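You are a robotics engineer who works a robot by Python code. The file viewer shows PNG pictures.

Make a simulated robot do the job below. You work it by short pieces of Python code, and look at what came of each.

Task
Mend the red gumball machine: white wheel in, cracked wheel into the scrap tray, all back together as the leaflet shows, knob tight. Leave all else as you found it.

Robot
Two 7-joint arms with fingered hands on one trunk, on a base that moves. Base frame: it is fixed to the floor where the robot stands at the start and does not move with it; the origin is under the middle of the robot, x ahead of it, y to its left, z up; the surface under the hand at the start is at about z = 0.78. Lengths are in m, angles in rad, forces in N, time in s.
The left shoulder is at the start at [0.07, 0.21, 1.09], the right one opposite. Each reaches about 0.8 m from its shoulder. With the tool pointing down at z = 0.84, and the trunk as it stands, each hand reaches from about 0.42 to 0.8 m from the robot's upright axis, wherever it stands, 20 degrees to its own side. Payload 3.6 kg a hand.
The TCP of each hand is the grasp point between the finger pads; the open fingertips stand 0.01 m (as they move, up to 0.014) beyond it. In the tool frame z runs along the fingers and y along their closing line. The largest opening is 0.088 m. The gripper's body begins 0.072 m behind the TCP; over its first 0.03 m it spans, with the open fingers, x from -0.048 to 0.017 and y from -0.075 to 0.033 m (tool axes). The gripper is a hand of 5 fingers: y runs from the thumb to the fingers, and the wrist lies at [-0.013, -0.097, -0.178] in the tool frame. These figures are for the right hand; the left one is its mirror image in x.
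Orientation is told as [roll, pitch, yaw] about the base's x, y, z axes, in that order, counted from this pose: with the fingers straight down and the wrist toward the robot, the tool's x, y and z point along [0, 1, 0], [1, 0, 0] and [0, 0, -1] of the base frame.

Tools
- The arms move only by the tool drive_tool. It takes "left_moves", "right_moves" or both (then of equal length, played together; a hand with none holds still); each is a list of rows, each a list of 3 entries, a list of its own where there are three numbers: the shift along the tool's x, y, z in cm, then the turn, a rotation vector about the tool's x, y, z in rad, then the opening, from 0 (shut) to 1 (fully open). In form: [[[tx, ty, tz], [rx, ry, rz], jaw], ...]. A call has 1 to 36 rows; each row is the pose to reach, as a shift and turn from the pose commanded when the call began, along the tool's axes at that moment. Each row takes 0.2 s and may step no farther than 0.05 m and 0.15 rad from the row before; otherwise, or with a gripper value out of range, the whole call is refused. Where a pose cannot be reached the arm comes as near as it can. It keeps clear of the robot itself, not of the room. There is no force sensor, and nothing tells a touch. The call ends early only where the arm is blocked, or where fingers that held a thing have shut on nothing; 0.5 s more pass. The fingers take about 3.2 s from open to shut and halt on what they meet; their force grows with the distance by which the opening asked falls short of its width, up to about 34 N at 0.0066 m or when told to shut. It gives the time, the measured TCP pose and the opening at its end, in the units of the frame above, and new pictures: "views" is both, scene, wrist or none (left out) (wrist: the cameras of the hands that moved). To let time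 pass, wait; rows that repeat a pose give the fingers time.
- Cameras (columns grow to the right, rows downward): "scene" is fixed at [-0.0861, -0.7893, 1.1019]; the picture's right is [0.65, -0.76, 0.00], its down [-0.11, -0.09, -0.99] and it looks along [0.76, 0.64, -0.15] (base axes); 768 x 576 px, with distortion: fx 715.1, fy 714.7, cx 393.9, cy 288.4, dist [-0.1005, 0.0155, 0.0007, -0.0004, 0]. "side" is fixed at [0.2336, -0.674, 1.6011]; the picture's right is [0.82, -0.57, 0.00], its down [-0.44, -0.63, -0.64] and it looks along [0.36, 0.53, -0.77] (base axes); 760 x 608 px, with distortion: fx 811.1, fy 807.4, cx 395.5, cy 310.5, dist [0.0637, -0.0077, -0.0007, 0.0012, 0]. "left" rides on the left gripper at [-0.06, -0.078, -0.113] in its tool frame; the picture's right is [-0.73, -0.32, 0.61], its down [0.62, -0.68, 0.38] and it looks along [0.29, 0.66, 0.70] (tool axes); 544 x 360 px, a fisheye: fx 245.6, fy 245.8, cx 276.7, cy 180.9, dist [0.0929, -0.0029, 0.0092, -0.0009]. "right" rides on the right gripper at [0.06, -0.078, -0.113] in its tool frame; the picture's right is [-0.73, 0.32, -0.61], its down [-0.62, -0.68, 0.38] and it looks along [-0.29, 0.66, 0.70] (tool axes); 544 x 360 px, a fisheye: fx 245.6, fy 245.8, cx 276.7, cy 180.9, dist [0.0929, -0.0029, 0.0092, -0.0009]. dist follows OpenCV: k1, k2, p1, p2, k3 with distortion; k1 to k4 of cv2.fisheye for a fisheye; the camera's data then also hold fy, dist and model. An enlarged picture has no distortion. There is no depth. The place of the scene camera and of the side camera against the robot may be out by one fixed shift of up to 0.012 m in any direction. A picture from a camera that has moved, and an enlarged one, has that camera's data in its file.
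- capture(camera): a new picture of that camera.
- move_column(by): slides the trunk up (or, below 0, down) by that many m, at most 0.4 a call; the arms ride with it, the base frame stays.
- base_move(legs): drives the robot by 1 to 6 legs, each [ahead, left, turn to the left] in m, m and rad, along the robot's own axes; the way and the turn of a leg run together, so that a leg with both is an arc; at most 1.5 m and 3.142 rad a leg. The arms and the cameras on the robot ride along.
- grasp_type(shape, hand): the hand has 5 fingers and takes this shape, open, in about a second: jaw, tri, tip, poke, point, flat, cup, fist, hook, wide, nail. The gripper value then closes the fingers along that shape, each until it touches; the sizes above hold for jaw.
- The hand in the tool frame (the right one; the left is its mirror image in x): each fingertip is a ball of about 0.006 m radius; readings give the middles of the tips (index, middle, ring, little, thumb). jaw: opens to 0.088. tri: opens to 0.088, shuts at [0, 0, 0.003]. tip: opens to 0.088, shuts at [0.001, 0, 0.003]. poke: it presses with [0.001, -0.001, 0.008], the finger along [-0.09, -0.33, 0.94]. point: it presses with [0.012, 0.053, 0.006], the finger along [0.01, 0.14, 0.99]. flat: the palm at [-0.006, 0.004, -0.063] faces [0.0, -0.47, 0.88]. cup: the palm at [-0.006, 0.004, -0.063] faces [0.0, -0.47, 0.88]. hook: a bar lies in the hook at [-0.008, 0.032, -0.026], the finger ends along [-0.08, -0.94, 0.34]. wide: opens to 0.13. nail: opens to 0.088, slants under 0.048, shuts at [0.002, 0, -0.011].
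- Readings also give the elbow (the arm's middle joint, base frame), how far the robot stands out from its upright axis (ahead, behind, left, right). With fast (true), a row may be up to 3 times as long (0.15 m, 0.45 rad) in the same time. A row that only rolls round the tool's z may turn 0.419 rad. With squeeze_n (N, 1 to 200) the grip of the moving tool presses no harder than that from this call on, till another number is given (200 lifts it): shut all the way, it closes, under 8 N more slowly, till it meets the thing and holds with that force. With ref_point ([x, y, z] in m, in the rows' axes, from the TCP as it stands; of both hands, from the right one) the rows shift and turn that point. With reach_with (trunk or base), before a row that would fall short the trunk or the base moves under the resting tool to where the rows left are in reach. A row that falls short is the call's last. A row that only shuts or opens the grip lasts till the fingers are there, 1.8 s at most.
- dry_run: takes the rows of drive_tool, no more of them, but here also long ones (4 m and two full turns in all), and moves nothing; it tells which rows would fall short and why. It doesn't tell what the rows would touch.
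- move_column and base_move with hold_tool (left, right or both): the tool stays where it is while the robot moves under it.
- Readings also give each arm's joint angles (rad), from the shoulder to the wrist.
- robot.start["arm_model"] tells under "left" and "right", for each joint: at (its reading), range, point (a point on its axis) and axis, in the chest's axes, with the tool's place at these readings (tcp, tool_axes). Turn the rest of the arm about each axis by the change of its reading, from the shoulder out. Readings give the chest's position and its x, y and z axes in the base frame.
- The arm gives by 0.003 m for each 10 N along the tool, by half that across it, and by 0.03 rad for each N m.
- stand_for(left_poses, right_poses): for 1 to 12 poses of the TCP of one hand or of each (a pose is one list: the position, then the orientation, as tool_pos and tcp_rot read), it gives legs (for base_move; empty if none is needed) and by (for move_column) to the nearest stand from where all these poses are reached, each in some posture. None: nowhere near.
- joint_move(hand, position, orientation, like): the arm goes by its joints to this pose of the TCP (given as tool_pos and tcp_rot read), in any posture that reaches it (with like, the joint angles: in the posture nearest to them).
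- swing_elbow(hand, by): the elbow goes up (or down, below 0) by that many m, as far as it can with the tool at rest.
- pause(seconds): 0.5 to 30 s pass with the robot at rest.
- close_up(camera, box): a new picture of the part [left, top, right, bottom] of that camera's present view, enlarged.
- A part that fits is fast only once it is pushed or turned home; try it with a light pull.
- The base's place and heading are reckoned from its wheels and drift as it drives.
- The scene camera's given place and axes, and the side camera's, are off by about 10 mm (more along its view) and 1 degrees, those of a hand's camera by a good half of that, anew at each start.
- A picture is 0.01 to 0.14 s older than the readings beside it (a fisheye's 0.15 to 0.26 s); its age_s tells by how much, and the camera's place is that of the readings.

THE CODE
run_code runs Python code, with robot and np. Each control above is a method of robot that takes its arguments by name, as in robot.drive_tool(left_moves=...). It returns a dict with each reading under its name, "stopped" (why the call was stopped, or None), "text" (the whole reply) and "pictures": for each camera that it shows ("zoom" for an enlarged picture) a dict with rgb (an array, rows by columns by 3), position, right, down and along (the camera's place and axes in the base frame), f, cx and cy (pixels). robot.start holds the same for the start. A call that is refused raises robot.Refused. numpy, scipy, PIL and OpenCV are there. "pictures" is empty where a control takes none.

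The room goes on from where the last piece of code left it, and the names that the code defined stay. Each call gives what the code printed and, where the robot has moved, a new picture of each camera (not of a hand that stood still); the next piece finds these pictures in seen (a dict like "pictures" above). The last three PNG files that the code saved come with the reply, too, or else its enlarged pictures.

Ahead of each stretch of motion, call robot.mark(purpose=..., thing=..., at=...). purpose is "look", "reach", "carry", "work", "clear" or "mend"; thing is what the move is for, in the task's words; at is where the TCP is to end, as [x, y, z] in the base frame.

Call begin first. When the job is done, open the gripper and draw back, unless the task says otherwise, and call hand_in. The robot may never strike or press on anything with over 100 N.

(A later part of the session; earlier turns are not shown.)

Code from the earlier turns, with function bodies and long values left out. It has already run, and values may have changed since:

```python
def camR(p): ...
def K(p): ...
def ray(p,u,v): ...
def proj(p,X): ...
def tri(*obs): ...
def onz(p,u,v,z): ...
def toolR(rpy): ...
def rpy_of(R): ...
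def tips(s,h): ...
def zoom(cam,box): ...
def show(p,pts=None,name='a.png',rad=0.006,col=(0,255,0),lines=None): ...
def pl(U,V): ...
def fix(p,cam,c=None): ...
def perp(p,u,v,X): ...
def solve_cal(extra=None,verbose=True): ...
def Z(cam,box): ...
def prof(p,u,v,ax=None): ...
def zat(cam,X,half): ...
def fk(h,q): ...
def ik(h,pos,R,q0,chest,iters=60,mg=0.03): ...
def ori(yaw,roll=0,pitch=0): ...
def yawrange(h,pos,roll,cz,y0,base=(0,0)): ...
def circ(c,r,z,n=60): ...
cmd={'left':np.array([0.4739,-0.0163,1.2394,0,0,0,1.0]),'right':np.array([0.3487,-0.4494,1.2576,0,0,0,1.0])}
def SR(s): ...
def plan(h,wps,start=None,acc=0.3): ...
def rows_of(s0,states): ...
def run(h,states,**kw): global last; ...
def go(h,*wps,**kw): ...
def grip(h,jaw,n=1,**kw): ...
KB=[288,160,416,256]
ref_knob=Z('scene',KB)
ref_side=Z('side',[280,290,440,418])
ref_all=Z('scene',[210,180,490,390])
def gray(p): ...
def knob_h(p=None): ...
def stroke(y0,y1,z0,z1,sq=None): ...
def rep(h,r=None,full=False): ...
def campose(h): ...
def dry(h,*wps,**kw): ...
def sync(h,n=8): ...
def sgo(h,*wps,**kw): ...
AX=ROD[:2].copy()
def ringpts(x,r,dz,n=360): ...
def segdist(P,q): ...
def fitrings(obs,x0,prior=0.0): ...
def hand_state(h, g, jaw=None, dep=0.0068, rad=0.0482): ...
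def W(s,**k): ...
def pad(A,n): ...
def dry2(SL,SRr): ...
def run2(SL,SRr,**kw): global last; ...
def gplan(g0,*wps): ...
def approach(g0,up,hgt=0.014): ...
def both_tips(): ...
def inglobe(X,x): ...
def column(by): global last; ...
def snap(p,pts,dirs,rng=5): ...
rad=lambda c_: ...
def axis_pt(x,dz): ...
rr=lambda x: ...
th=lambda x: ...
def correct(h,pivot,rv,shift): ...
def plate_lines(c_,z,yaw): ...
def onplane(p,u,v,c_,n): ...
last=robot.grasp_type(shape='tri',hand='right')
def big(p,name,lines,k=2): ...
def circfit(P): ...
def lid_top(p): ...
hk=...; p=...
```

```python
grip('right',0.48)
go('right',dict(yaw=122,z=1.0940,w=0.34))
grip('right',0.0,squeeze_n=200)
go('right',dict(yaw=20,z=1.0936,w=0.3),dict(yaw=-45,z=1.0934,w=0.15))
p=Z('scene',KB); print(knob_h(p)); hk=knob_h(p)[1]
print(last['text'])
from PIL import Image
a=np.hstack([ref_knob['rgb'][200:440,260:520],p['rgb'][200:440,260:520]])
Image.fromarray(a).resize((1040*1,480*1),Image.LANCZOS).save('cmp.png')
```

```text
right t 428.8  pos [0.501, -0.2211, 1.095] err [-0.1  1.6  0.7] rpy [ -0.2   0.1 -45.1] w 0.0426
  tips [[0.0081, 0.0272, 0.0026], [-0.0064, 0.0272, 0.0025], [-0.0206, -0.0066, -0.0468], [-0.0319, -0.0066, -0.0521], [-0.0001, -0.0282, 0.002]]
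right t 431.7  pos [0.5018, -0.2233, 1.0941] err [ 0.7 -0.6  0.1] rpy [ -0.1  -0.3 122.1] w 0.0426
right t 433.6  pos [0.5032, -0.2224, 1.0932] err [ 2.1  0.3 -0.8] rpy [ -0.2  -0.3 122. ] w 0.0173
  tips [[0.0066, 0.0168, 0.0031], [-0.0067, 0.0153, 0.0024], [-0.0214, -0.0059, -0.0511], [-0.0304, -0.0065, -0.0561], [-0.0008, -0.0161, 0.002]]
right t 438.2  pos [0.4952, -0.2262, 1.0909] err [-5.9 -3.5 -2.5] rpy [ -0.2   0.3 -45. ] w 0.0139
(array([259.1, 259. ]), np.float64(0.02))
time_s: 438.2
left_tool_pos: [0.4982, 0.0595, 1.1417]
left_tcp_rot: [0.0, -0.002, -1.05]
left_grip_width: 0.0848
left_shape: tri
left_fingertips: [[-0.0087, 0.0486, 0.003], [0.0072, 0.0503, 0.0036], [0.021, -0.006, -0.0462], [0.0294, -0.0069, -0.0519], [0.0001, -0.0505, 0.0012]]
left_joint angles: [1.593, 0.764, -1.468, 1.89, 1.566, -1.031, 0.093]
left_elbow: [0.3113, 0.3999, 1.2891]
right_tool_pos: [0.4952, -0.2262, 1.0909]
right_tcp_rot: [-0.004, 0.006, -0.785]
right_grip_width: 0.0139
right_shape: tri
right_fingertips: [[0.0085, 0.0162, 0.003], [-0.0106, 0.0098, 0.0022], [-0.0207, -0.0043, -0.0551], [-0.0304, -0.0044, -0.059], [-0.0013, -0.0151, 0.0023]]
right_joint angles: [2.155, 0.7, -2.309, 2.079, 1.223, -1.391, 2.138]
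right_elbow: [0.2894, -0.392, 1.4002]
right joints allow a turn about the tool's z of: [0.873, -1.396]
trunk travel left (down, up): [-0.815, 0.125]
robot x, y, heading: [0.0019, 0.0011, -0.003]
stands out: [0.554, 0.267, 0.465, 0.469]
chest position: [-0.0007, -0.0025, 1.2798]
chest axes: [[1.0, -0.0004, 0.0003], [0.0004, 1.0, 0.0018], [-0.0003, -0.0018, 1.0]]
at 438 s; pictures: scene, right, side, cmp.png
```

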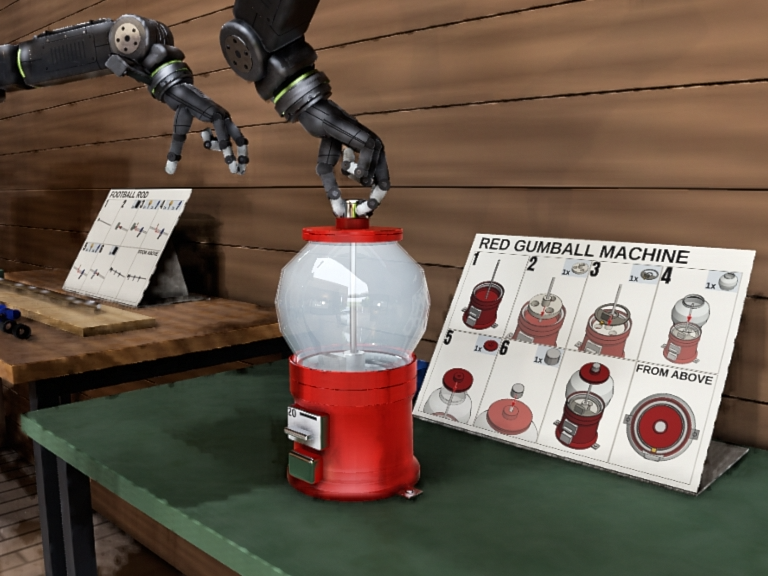

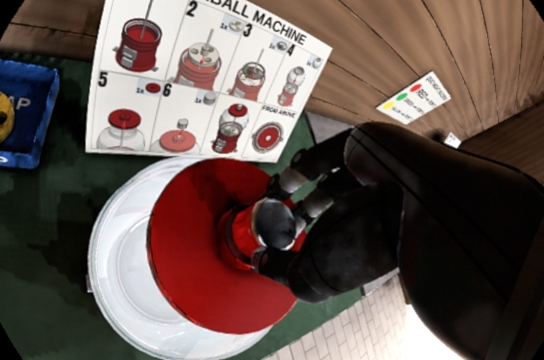

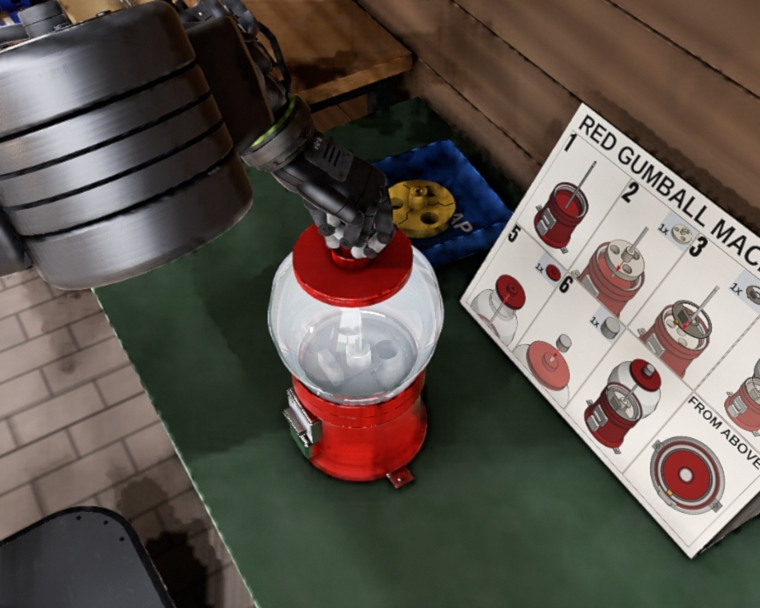

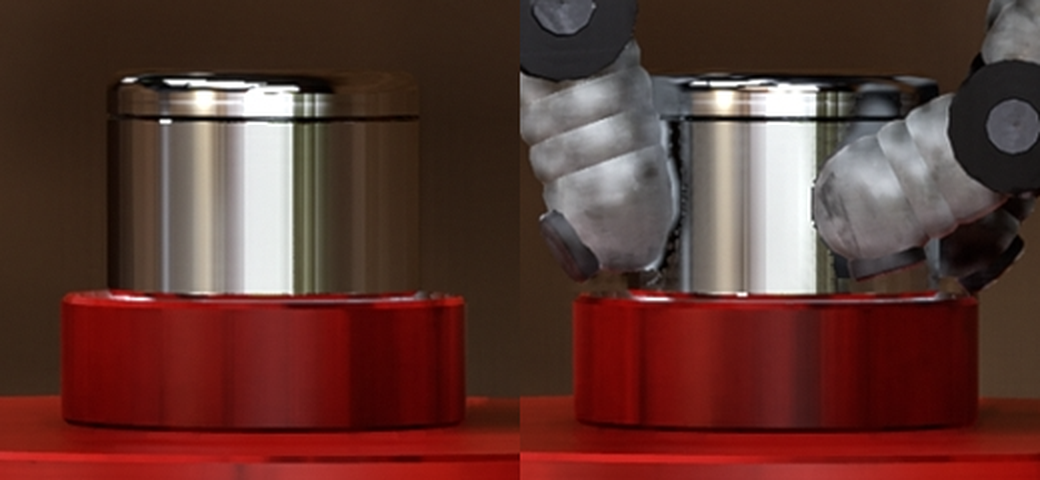

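```python
import glob,os
print(os.getcwd(), sorted(glob.glob('*zoom*'))[-12:])
pa=Z('scene',KB)
def prof(q): 
    a=q['rgb'] if isinstance(q,dict) else q
    return a[268:290,345:425].astype(float).mean(0)
print(np.round(prof(ref_knob).mean(1)[::2]))
print(np.round(prof(pa).mean(1)[::2]))
for q in (ref_knob,p,pa):
    g=gray(q)[250:268,375:402].mean(1); print(np.round(g))
w=robot.close_up(camera='right',box=[215,165,335,285])
```

```text
/workdir/runs/start0 []
[ 91.  88.  94.  99. 106. 117. 143. 161. 174. 179. 151. 122. 109. 119. 107. 126. 149. 175. 195. 233. 232. 234. 234. 235. 234. 235. 235. 236. 224.
 212. 234.  70.  71.  77. 106.  69.  74.  77.  59.  49.]
[ 62.  89.  93.  99. 105. 122. 144. 173. 188. 188. 172. 155. 142. 126. 133. 154. 179. 196. 211. 234. 237. 238. 238. 239. 241. 243. 244. 248. 245.
 235. 222. 196.  77.  81.  90.  98. 108. 133. 138. 145.]
[250. 253. 247. 243. 243. 243. 246. 239. 121.  63.  83. 192. 227. 217. 215. 215. 214. 215.]
[247. 250. 245. 242. 241. 241. 246. 227.  99.  36.  85. 213. 235. 227. 227. 227. 227. 227.]
[247. 250. 245. 242. 241. 241. 246. 227.  99.  36.  86. 214. 235. 227. 227. 227. 226. 226.]
at 438 s; pictures: 632_zoom.png, 633_zoom.png
```

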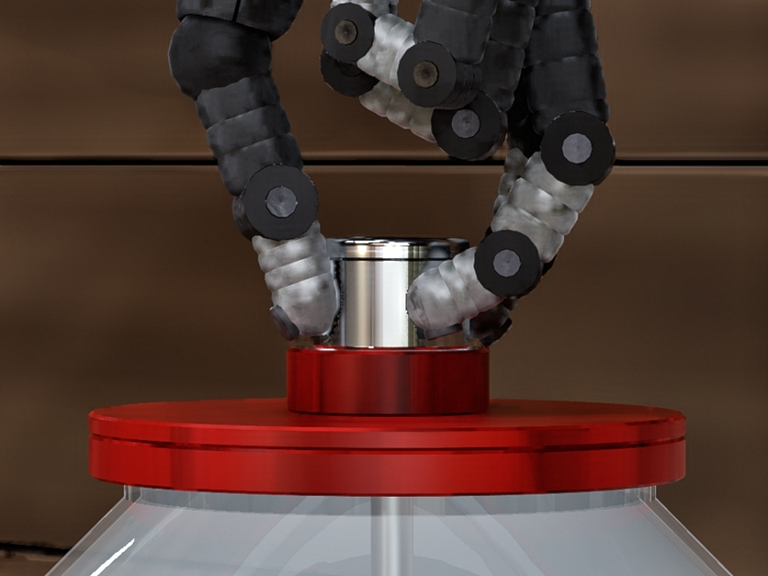

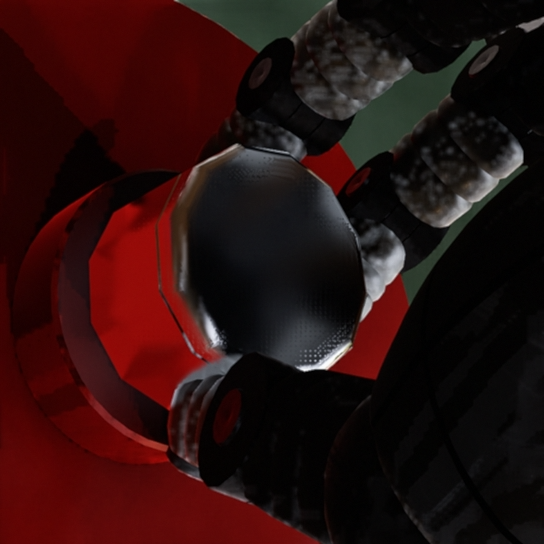

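```python
grip('right',0.48)
go('right',dict(yaw=-5,z=1.0942,w=0.3))
pb=Z('scene',KB)
grip('right',0.0)
try:
    go('right',dict(yaw=-40,z=1.0942,w=0.12))
except RuntimeError as e: print('ERR',e)
pc=Z('scene',KB)
print(knob_h(pb),knob_h(pc)); print(last['right_fingertips'])
for q in (ref_knob,pb,pc):
    g=gray(q)[250:268,375:402].mean(1); print(np.round(g))
a=np.hstack([q['rgb'][200:440,280:500] for q in (ref_knob,pb,pc)])
Image.fromarray(a).resize((1320,480),Image.LANCZOS).save('cmp.png')
```

```text
right t 440.0  pos [0.5012, -0.222, 1.0914] err [ 0.1  0.7 -2. ] rpy [ -0.1   0.1 -44.9] w 0.0429
  tips [[0.0068, 0.0276, 0.0033], [-0.0081, 0.0271, 0.0033], [-0.0209, -0.0046, -0.0464], [-0.0314, -0.0069, -0.0527], [0.0004, -0.028, 0.0023]]
right t 441.7  pos [0.5028, -0.2232, 1.0934] err [ 1.7 -0.5 -0.8] rpy [-0.1  0.  -5.2] w 0.0427
right t 443.6  pos [0.5019, -0.2221, 1.0941] err [ 0.8  0.6 -0.1] rpy [ 0.1 -0.1 -5.1] w 0.0171
  tips [[0.0056, 0.0163, 0.0027], [-0.0123, 0.0119, 0.0028], [-0.0212, -0.0052, -0.0506], [-0.03, -0.0059, -0.0559], [0.0012, -0.0165, 0.0012]]
right t 446.0  pos [0.502, -0.2218, 1.0939] err [ 0.9  0.9 -0.3] rpy [ -0.2  -0.2 -40. ] w 0.015
(array([259.1, 258.8]), np.float64(0.06)) (array([259.1, 259.1]), np.float64(0.01))
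[[0.0109, 0.0123, 0.0025], [-0.0098, 0.0149, 0.0032], [-0.0212, -0.0045, -0.0552], [-0.031, -0.0049, -0.059], [-0.004, -0.0161, 0.0013]]
[250. 253. 247. 243. 243. 243. 246. 239. 121.  63.  83. 192. 227. 217. 215. 215. 214. 215.]
[251. 251. 251. 251. 251. 252. 255. 160.  55.  64. 127. 229. 247. 243. 242. 242. 242. 242.]
[249. 250. 246. 244. 244. 243. 245. 239. 119.  61.  88. 202. 238. 228. 227. 227. 227. 227.]
at 446 s; pictures: scene, right, side, cmp.png
```

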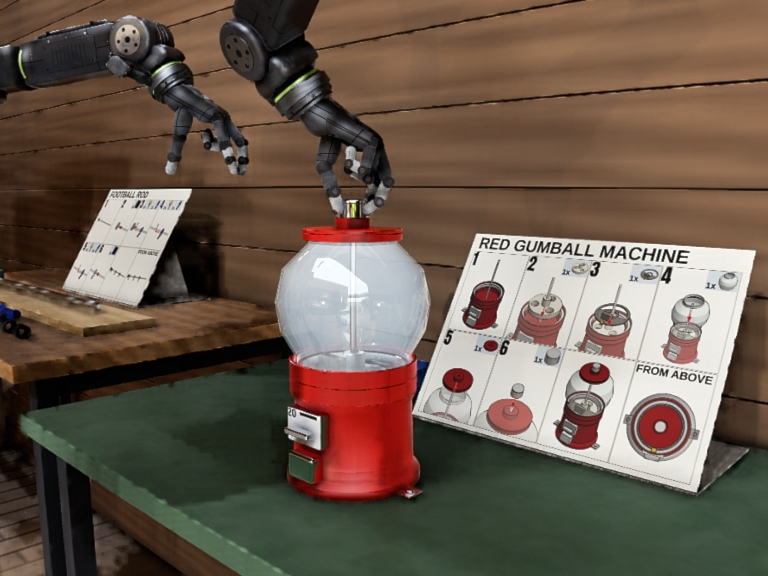

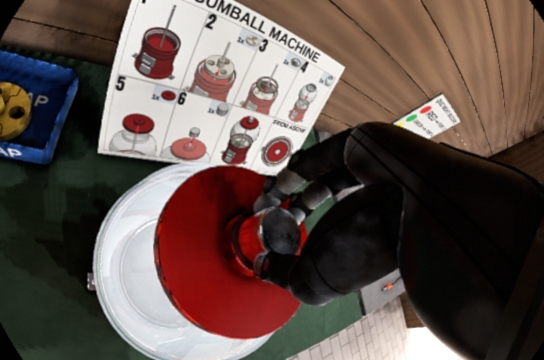

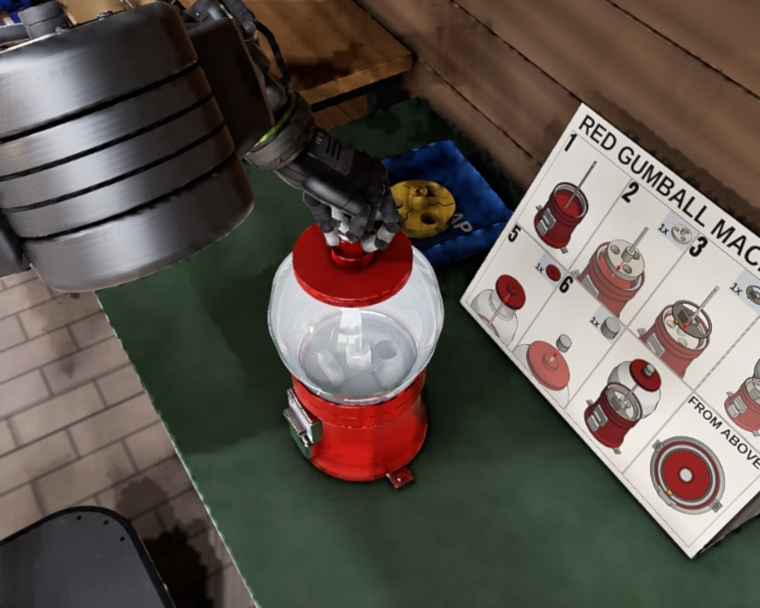

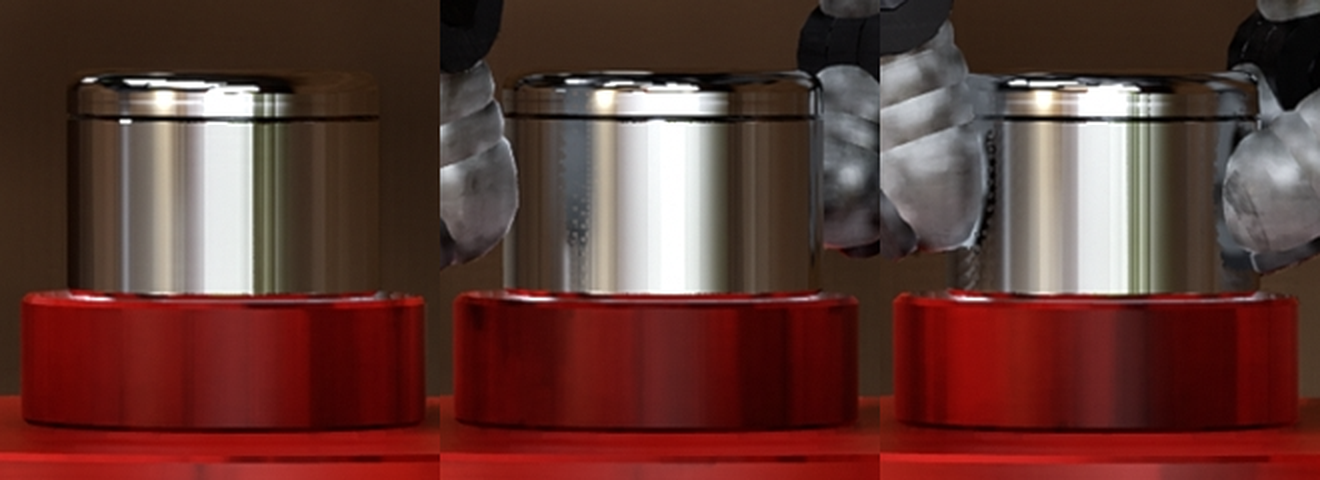

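```python
robot.mark(purpose='clear',thing='knob',at=[0.45,-0.43,1.16])
grip('right',0.55)
pd_=Z('scene',KB)
print(knob_h(pd_))
for q in (ref_knob,pc,pd_):
    g=gray(q)[250:268,375:402].mean(1); print(np.round(g))
for q in (ref_knob,pb,pc,pd_): print(np.round(prof(q).mean(1)[::2]))
a=np.hstack([q['rgb'][200:440,280:500] for q in (ref_knob,pc,pd_)])
Image.fromarray(a).resize((1320,480),Image.LANCZOS).save('cmp.png')
```

```text
right t 447.9  pos [0.5023, -0.222, 1.0946] err [1.2 0.7 0.4] rpy [ -0.1   0.1 -40. ] w 0.0482
  tips [[0.0081, 0.0295, 0.0028], [-0.007, 0.0297, 0.0033], [-0.0217, -0.0046, -0.0473], [-0.0313, -0.0073, -0.0533], [0.0002, -0.0303, 0.002]]
(array([259.1, 259.1]), np.float64(-0.0))
[250. 253. 247. 243. 243. 243. 246. 239. 121.  63.  83. 192. 227. 217. 215. 215. 214. 215.]
[249. 250. 246. 244. 244. 243. 245. 239. 119.  61.  88. 202. 238. 228. 227. 227. 227. 227.]
[252. 253. 250. 249. 248. 248. 250. 245. 128.  60.  90. 202. 238. 230. 229. 229. 228. 228.]
[ 91.  88.  94.  99. 106. 117. 143. 161. 174. 179. 151. 122. 109. 119. 107. 126. 149. 175. 195. 233. 232. 234. 234. 235. 234. 235. 235. 236. 224.
 212. 234.  70.  71.  77. 106.  69.  74.  77.  59.  49.]
[ 95.  95.  94.  92.  97. 106. 134. 155. 174. 173. 155. 134. 150. 165. 185. 199. 212. 222. 228. 232. 247. 249. 250. 255. 255. 255. 255. 255. 255.
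 241. 241. 232. 215. 186. 162. 132. 105.  83.  66.  50.]
[ 97.  85.  90.  95. 104. 129. 149. 171. 190. 181. 167. 145. 137. 140. 140. 147. 161. 215. 229. 234. 236. 238. 239. 240. 239. 246. 243. 235. 248.
 195. 135. 138. 134. 165. 118. 134. 121.  93.  70.  55.]
[104.  93.  99. 104. 115. 126. 172. 186. 187. 193. 169. 151. 116. 114. 119. 124. 208. 218. 225. 229. 232. 235. 236. 236. 249. 247. 242. 255. 211.
 178. 188. 232. 200. 147. 193. 154. 122.  87.  70.  55.]
at 448 s; pictures: scene, right, side, cmp.png
```

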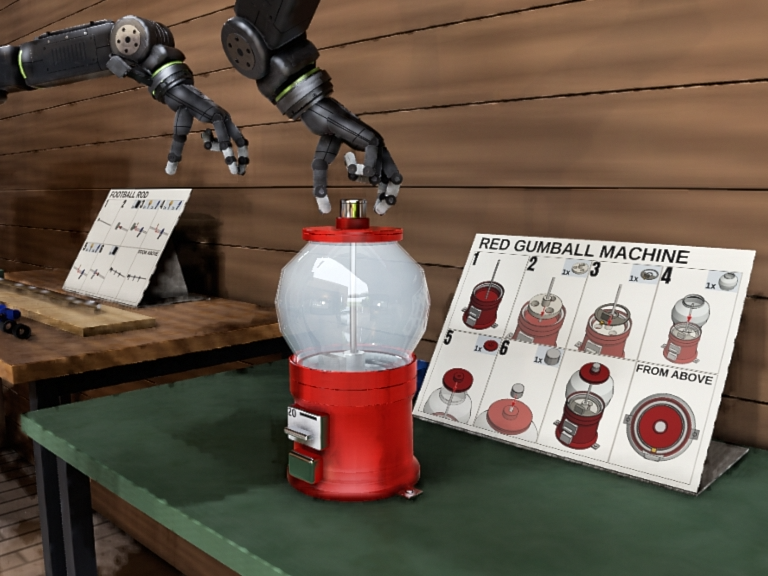

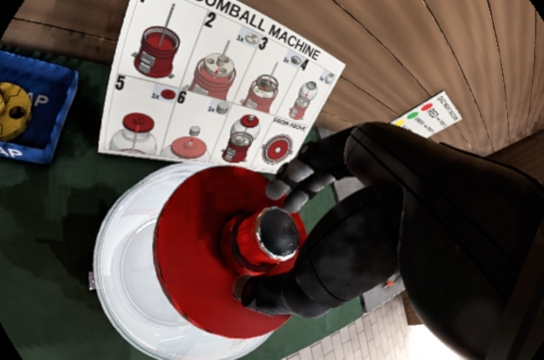

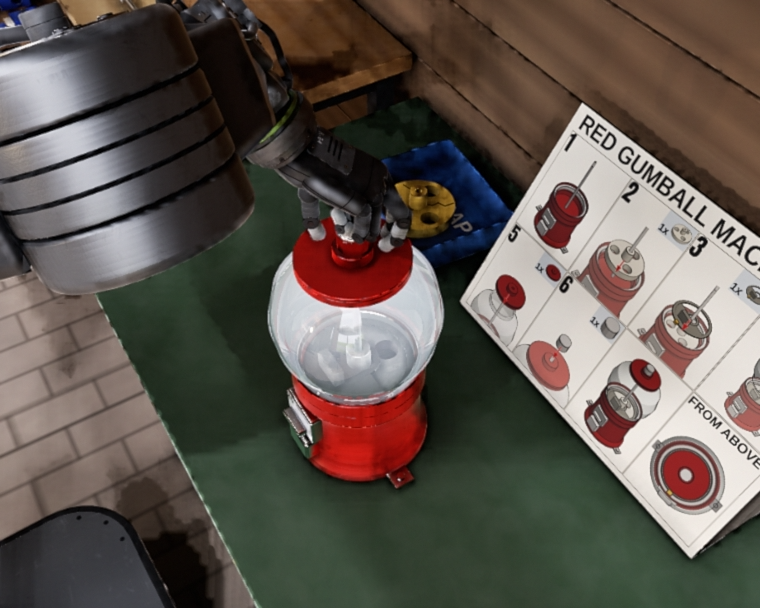

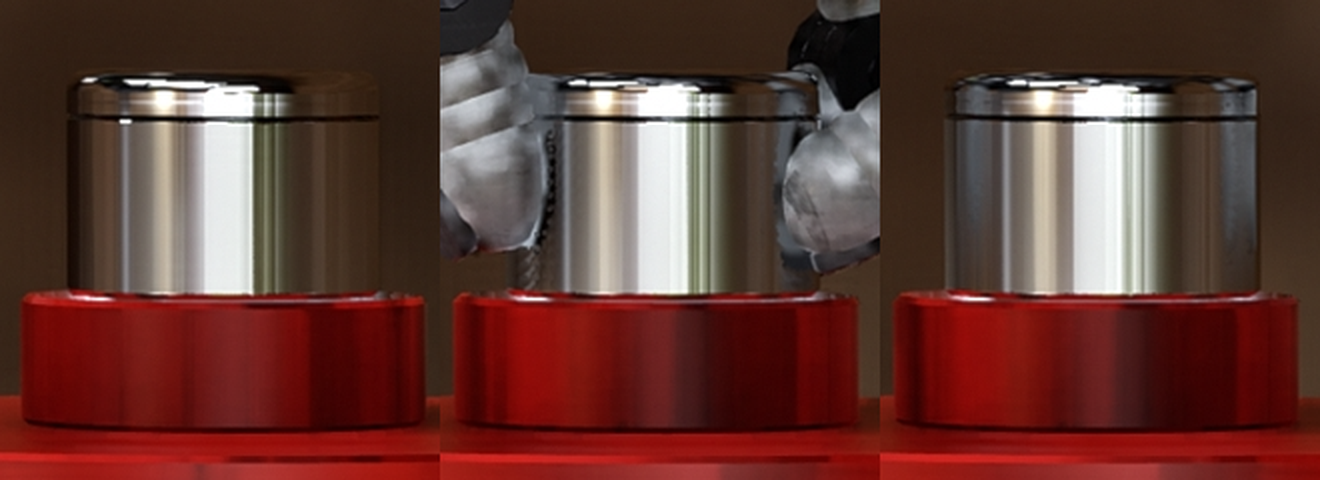

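```python
sgo('right',dict(z=1.145,yaw=-25,jaw=0.8),dict(p=[0.45,-0.43,1.16],yaw=10,jaw=1.0))
pe=Z('scene',KB); print(knob_h(pe))
fa=Z('scene',[210,180,490,390]); fs=Z('side',[280,290,440,418])
Image.fromarray(np.hstack([ref_knob['rgb'],pe['rgb']])).save('f1.png')
Image.fromarray(np.hstack([ref_all['rgb'],fa['rgb']])).save('f2.png')
Image.fromarray(np.hstack([ref_side['rgb'],fs['rgb']])).save('f3.png')
```

```text
14 rows: every row is in reach
right t 451.9  pos [0.4508, -0.4278, 1.1605] err [0.8 2.2 0.5] rpy [ 0.2 -0.1  9.6] w 0.0868
   q [2.327, 1.665, -2.082, 1.967, 1.506, -1.176, 0.162] elbow [0.0765, -0.5181, 1.2687]
(array([259.1, 259.1]), np.float64(0.0))
at 452 s; pictures: scene, right, side, f1.png, f2.png, f3.png
```

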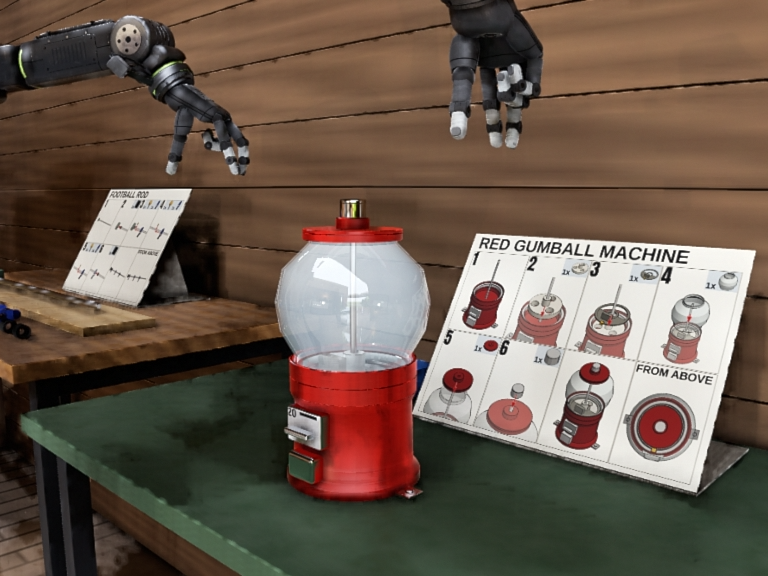

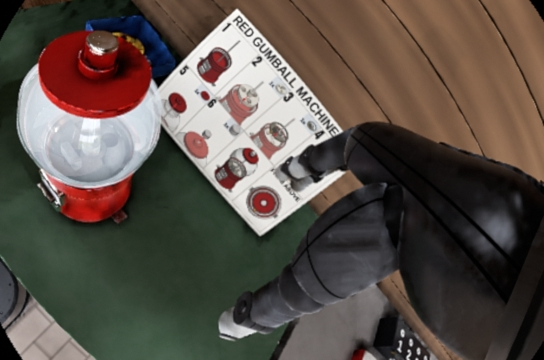

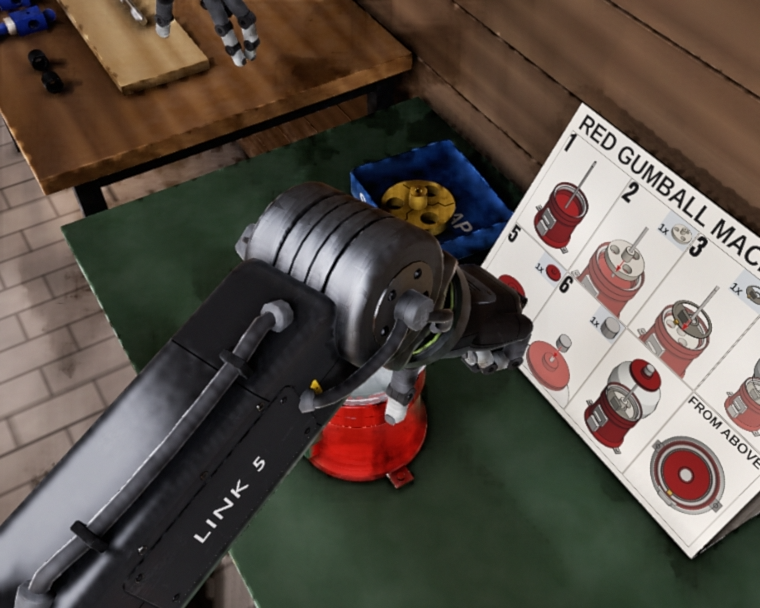

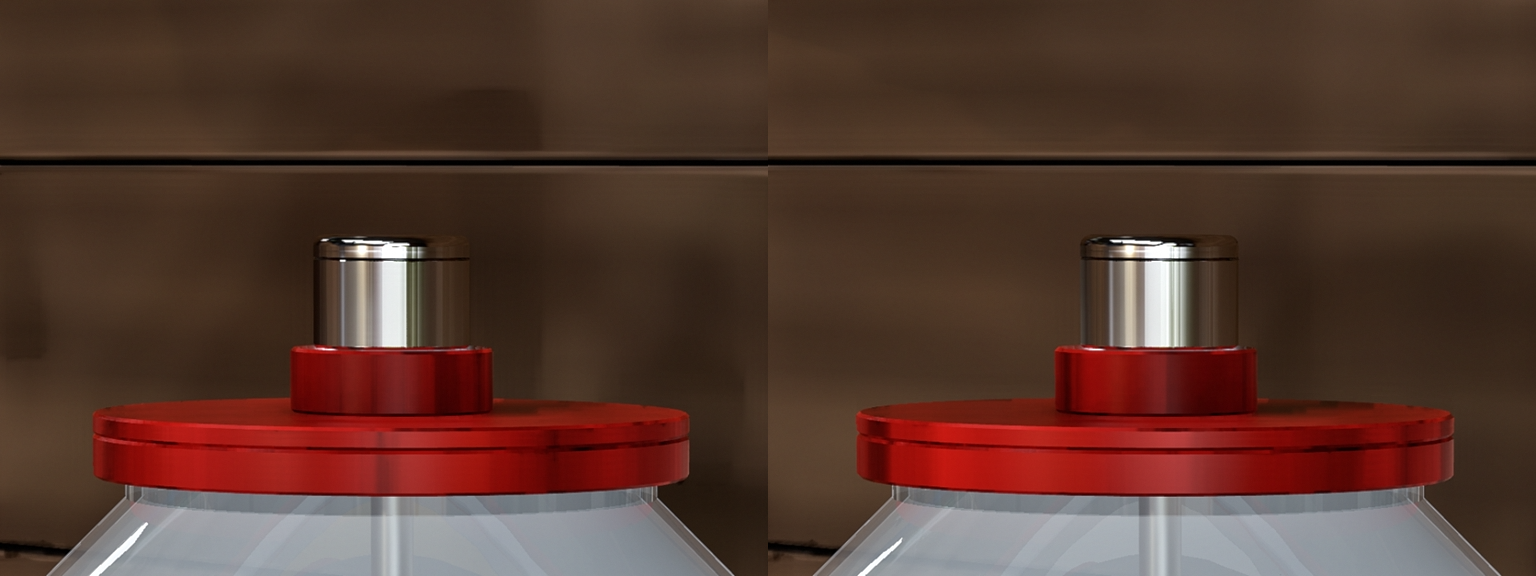

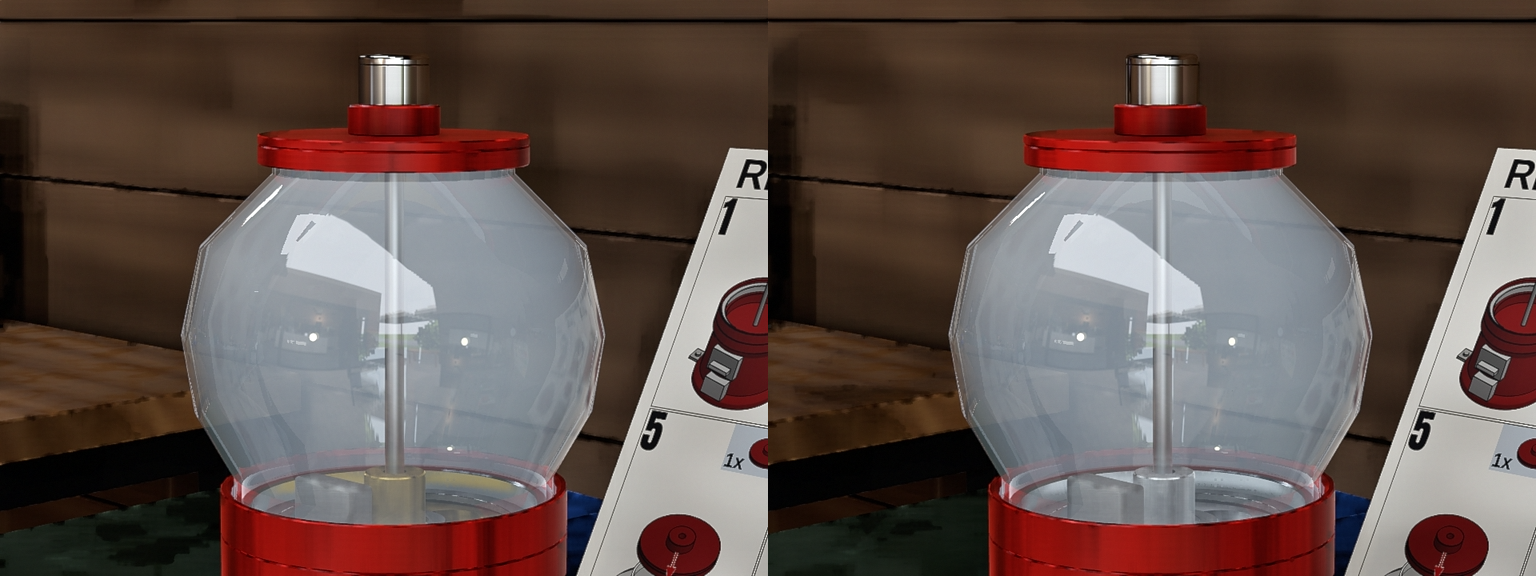

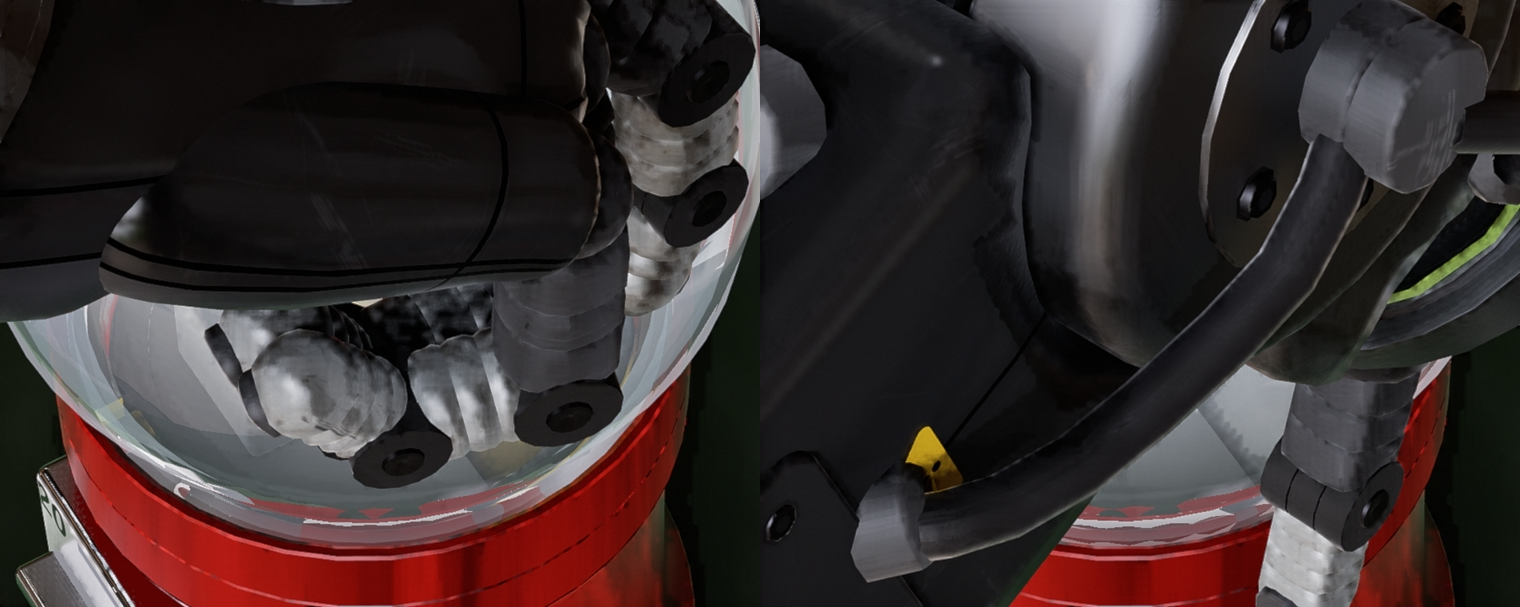

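```python
s0=robot.start['pictures']
for c,n in (('scene','g1.png'),('side','g2.png')):
    now=robot.capture(camera=c)['pictures'][c]['rgb']
    Image.fromarray(np.hstack([s0[c]['rgb'],now])).save(n)
z=robot.close_up(camera='right',box=[0,30,190,230])['pictures']['zoom']['rgb']
Image.fromarray(z).save('g3.png')
```

```text
at 452 s; pictures: g1.png, g2.png, g3.png
```

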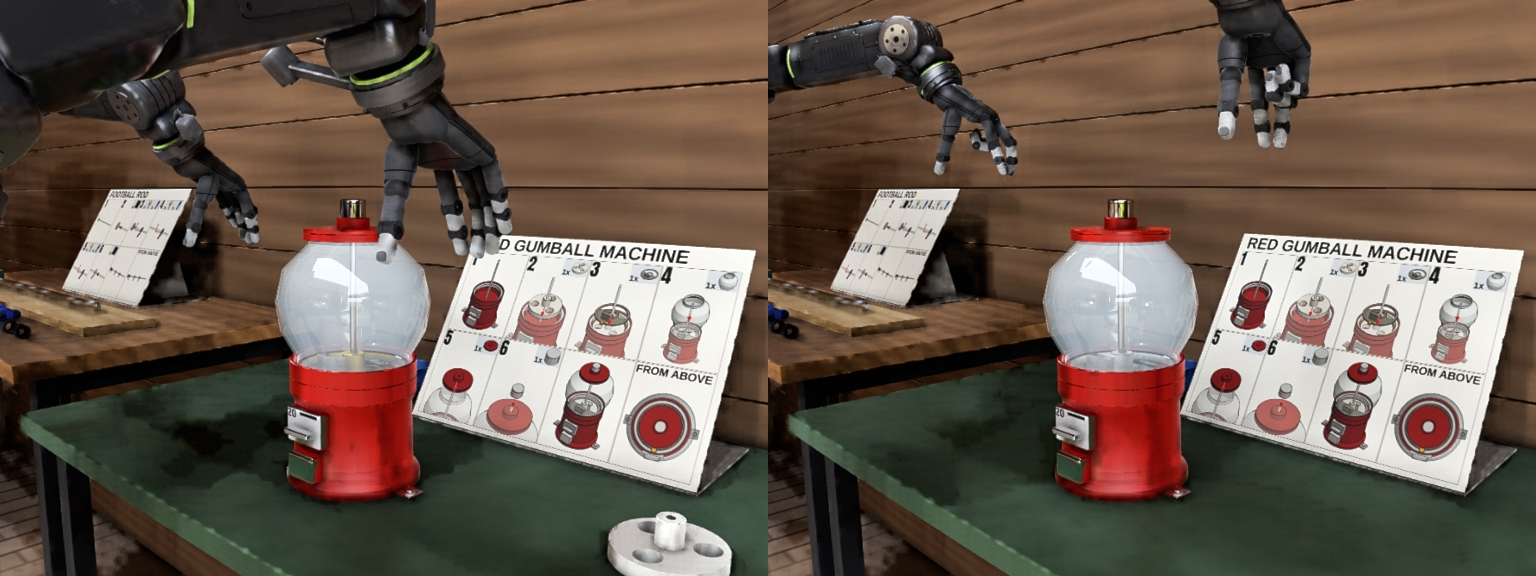

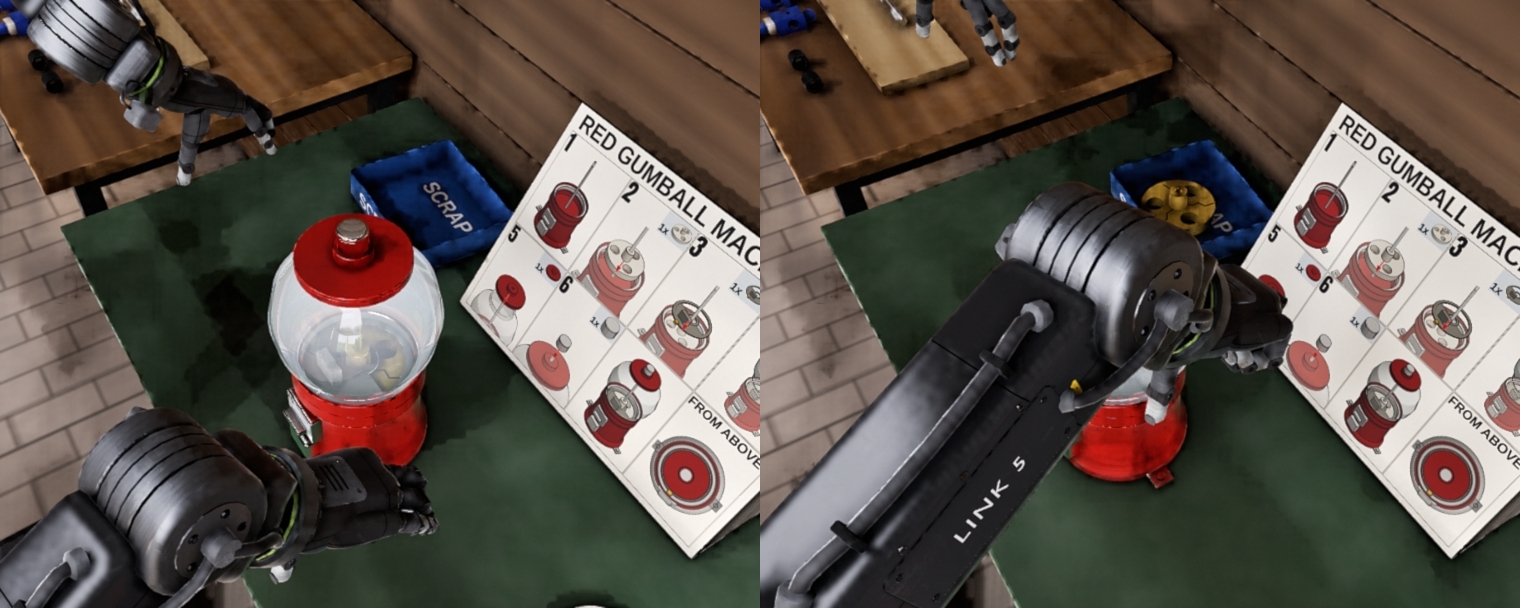

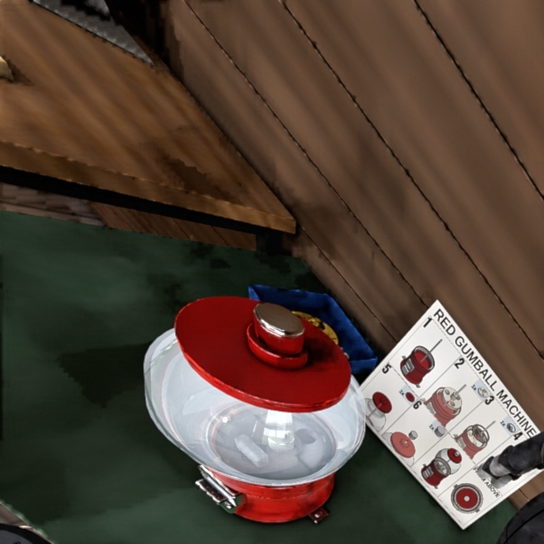

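Request:
hand_in()

```text
Handed in.
```

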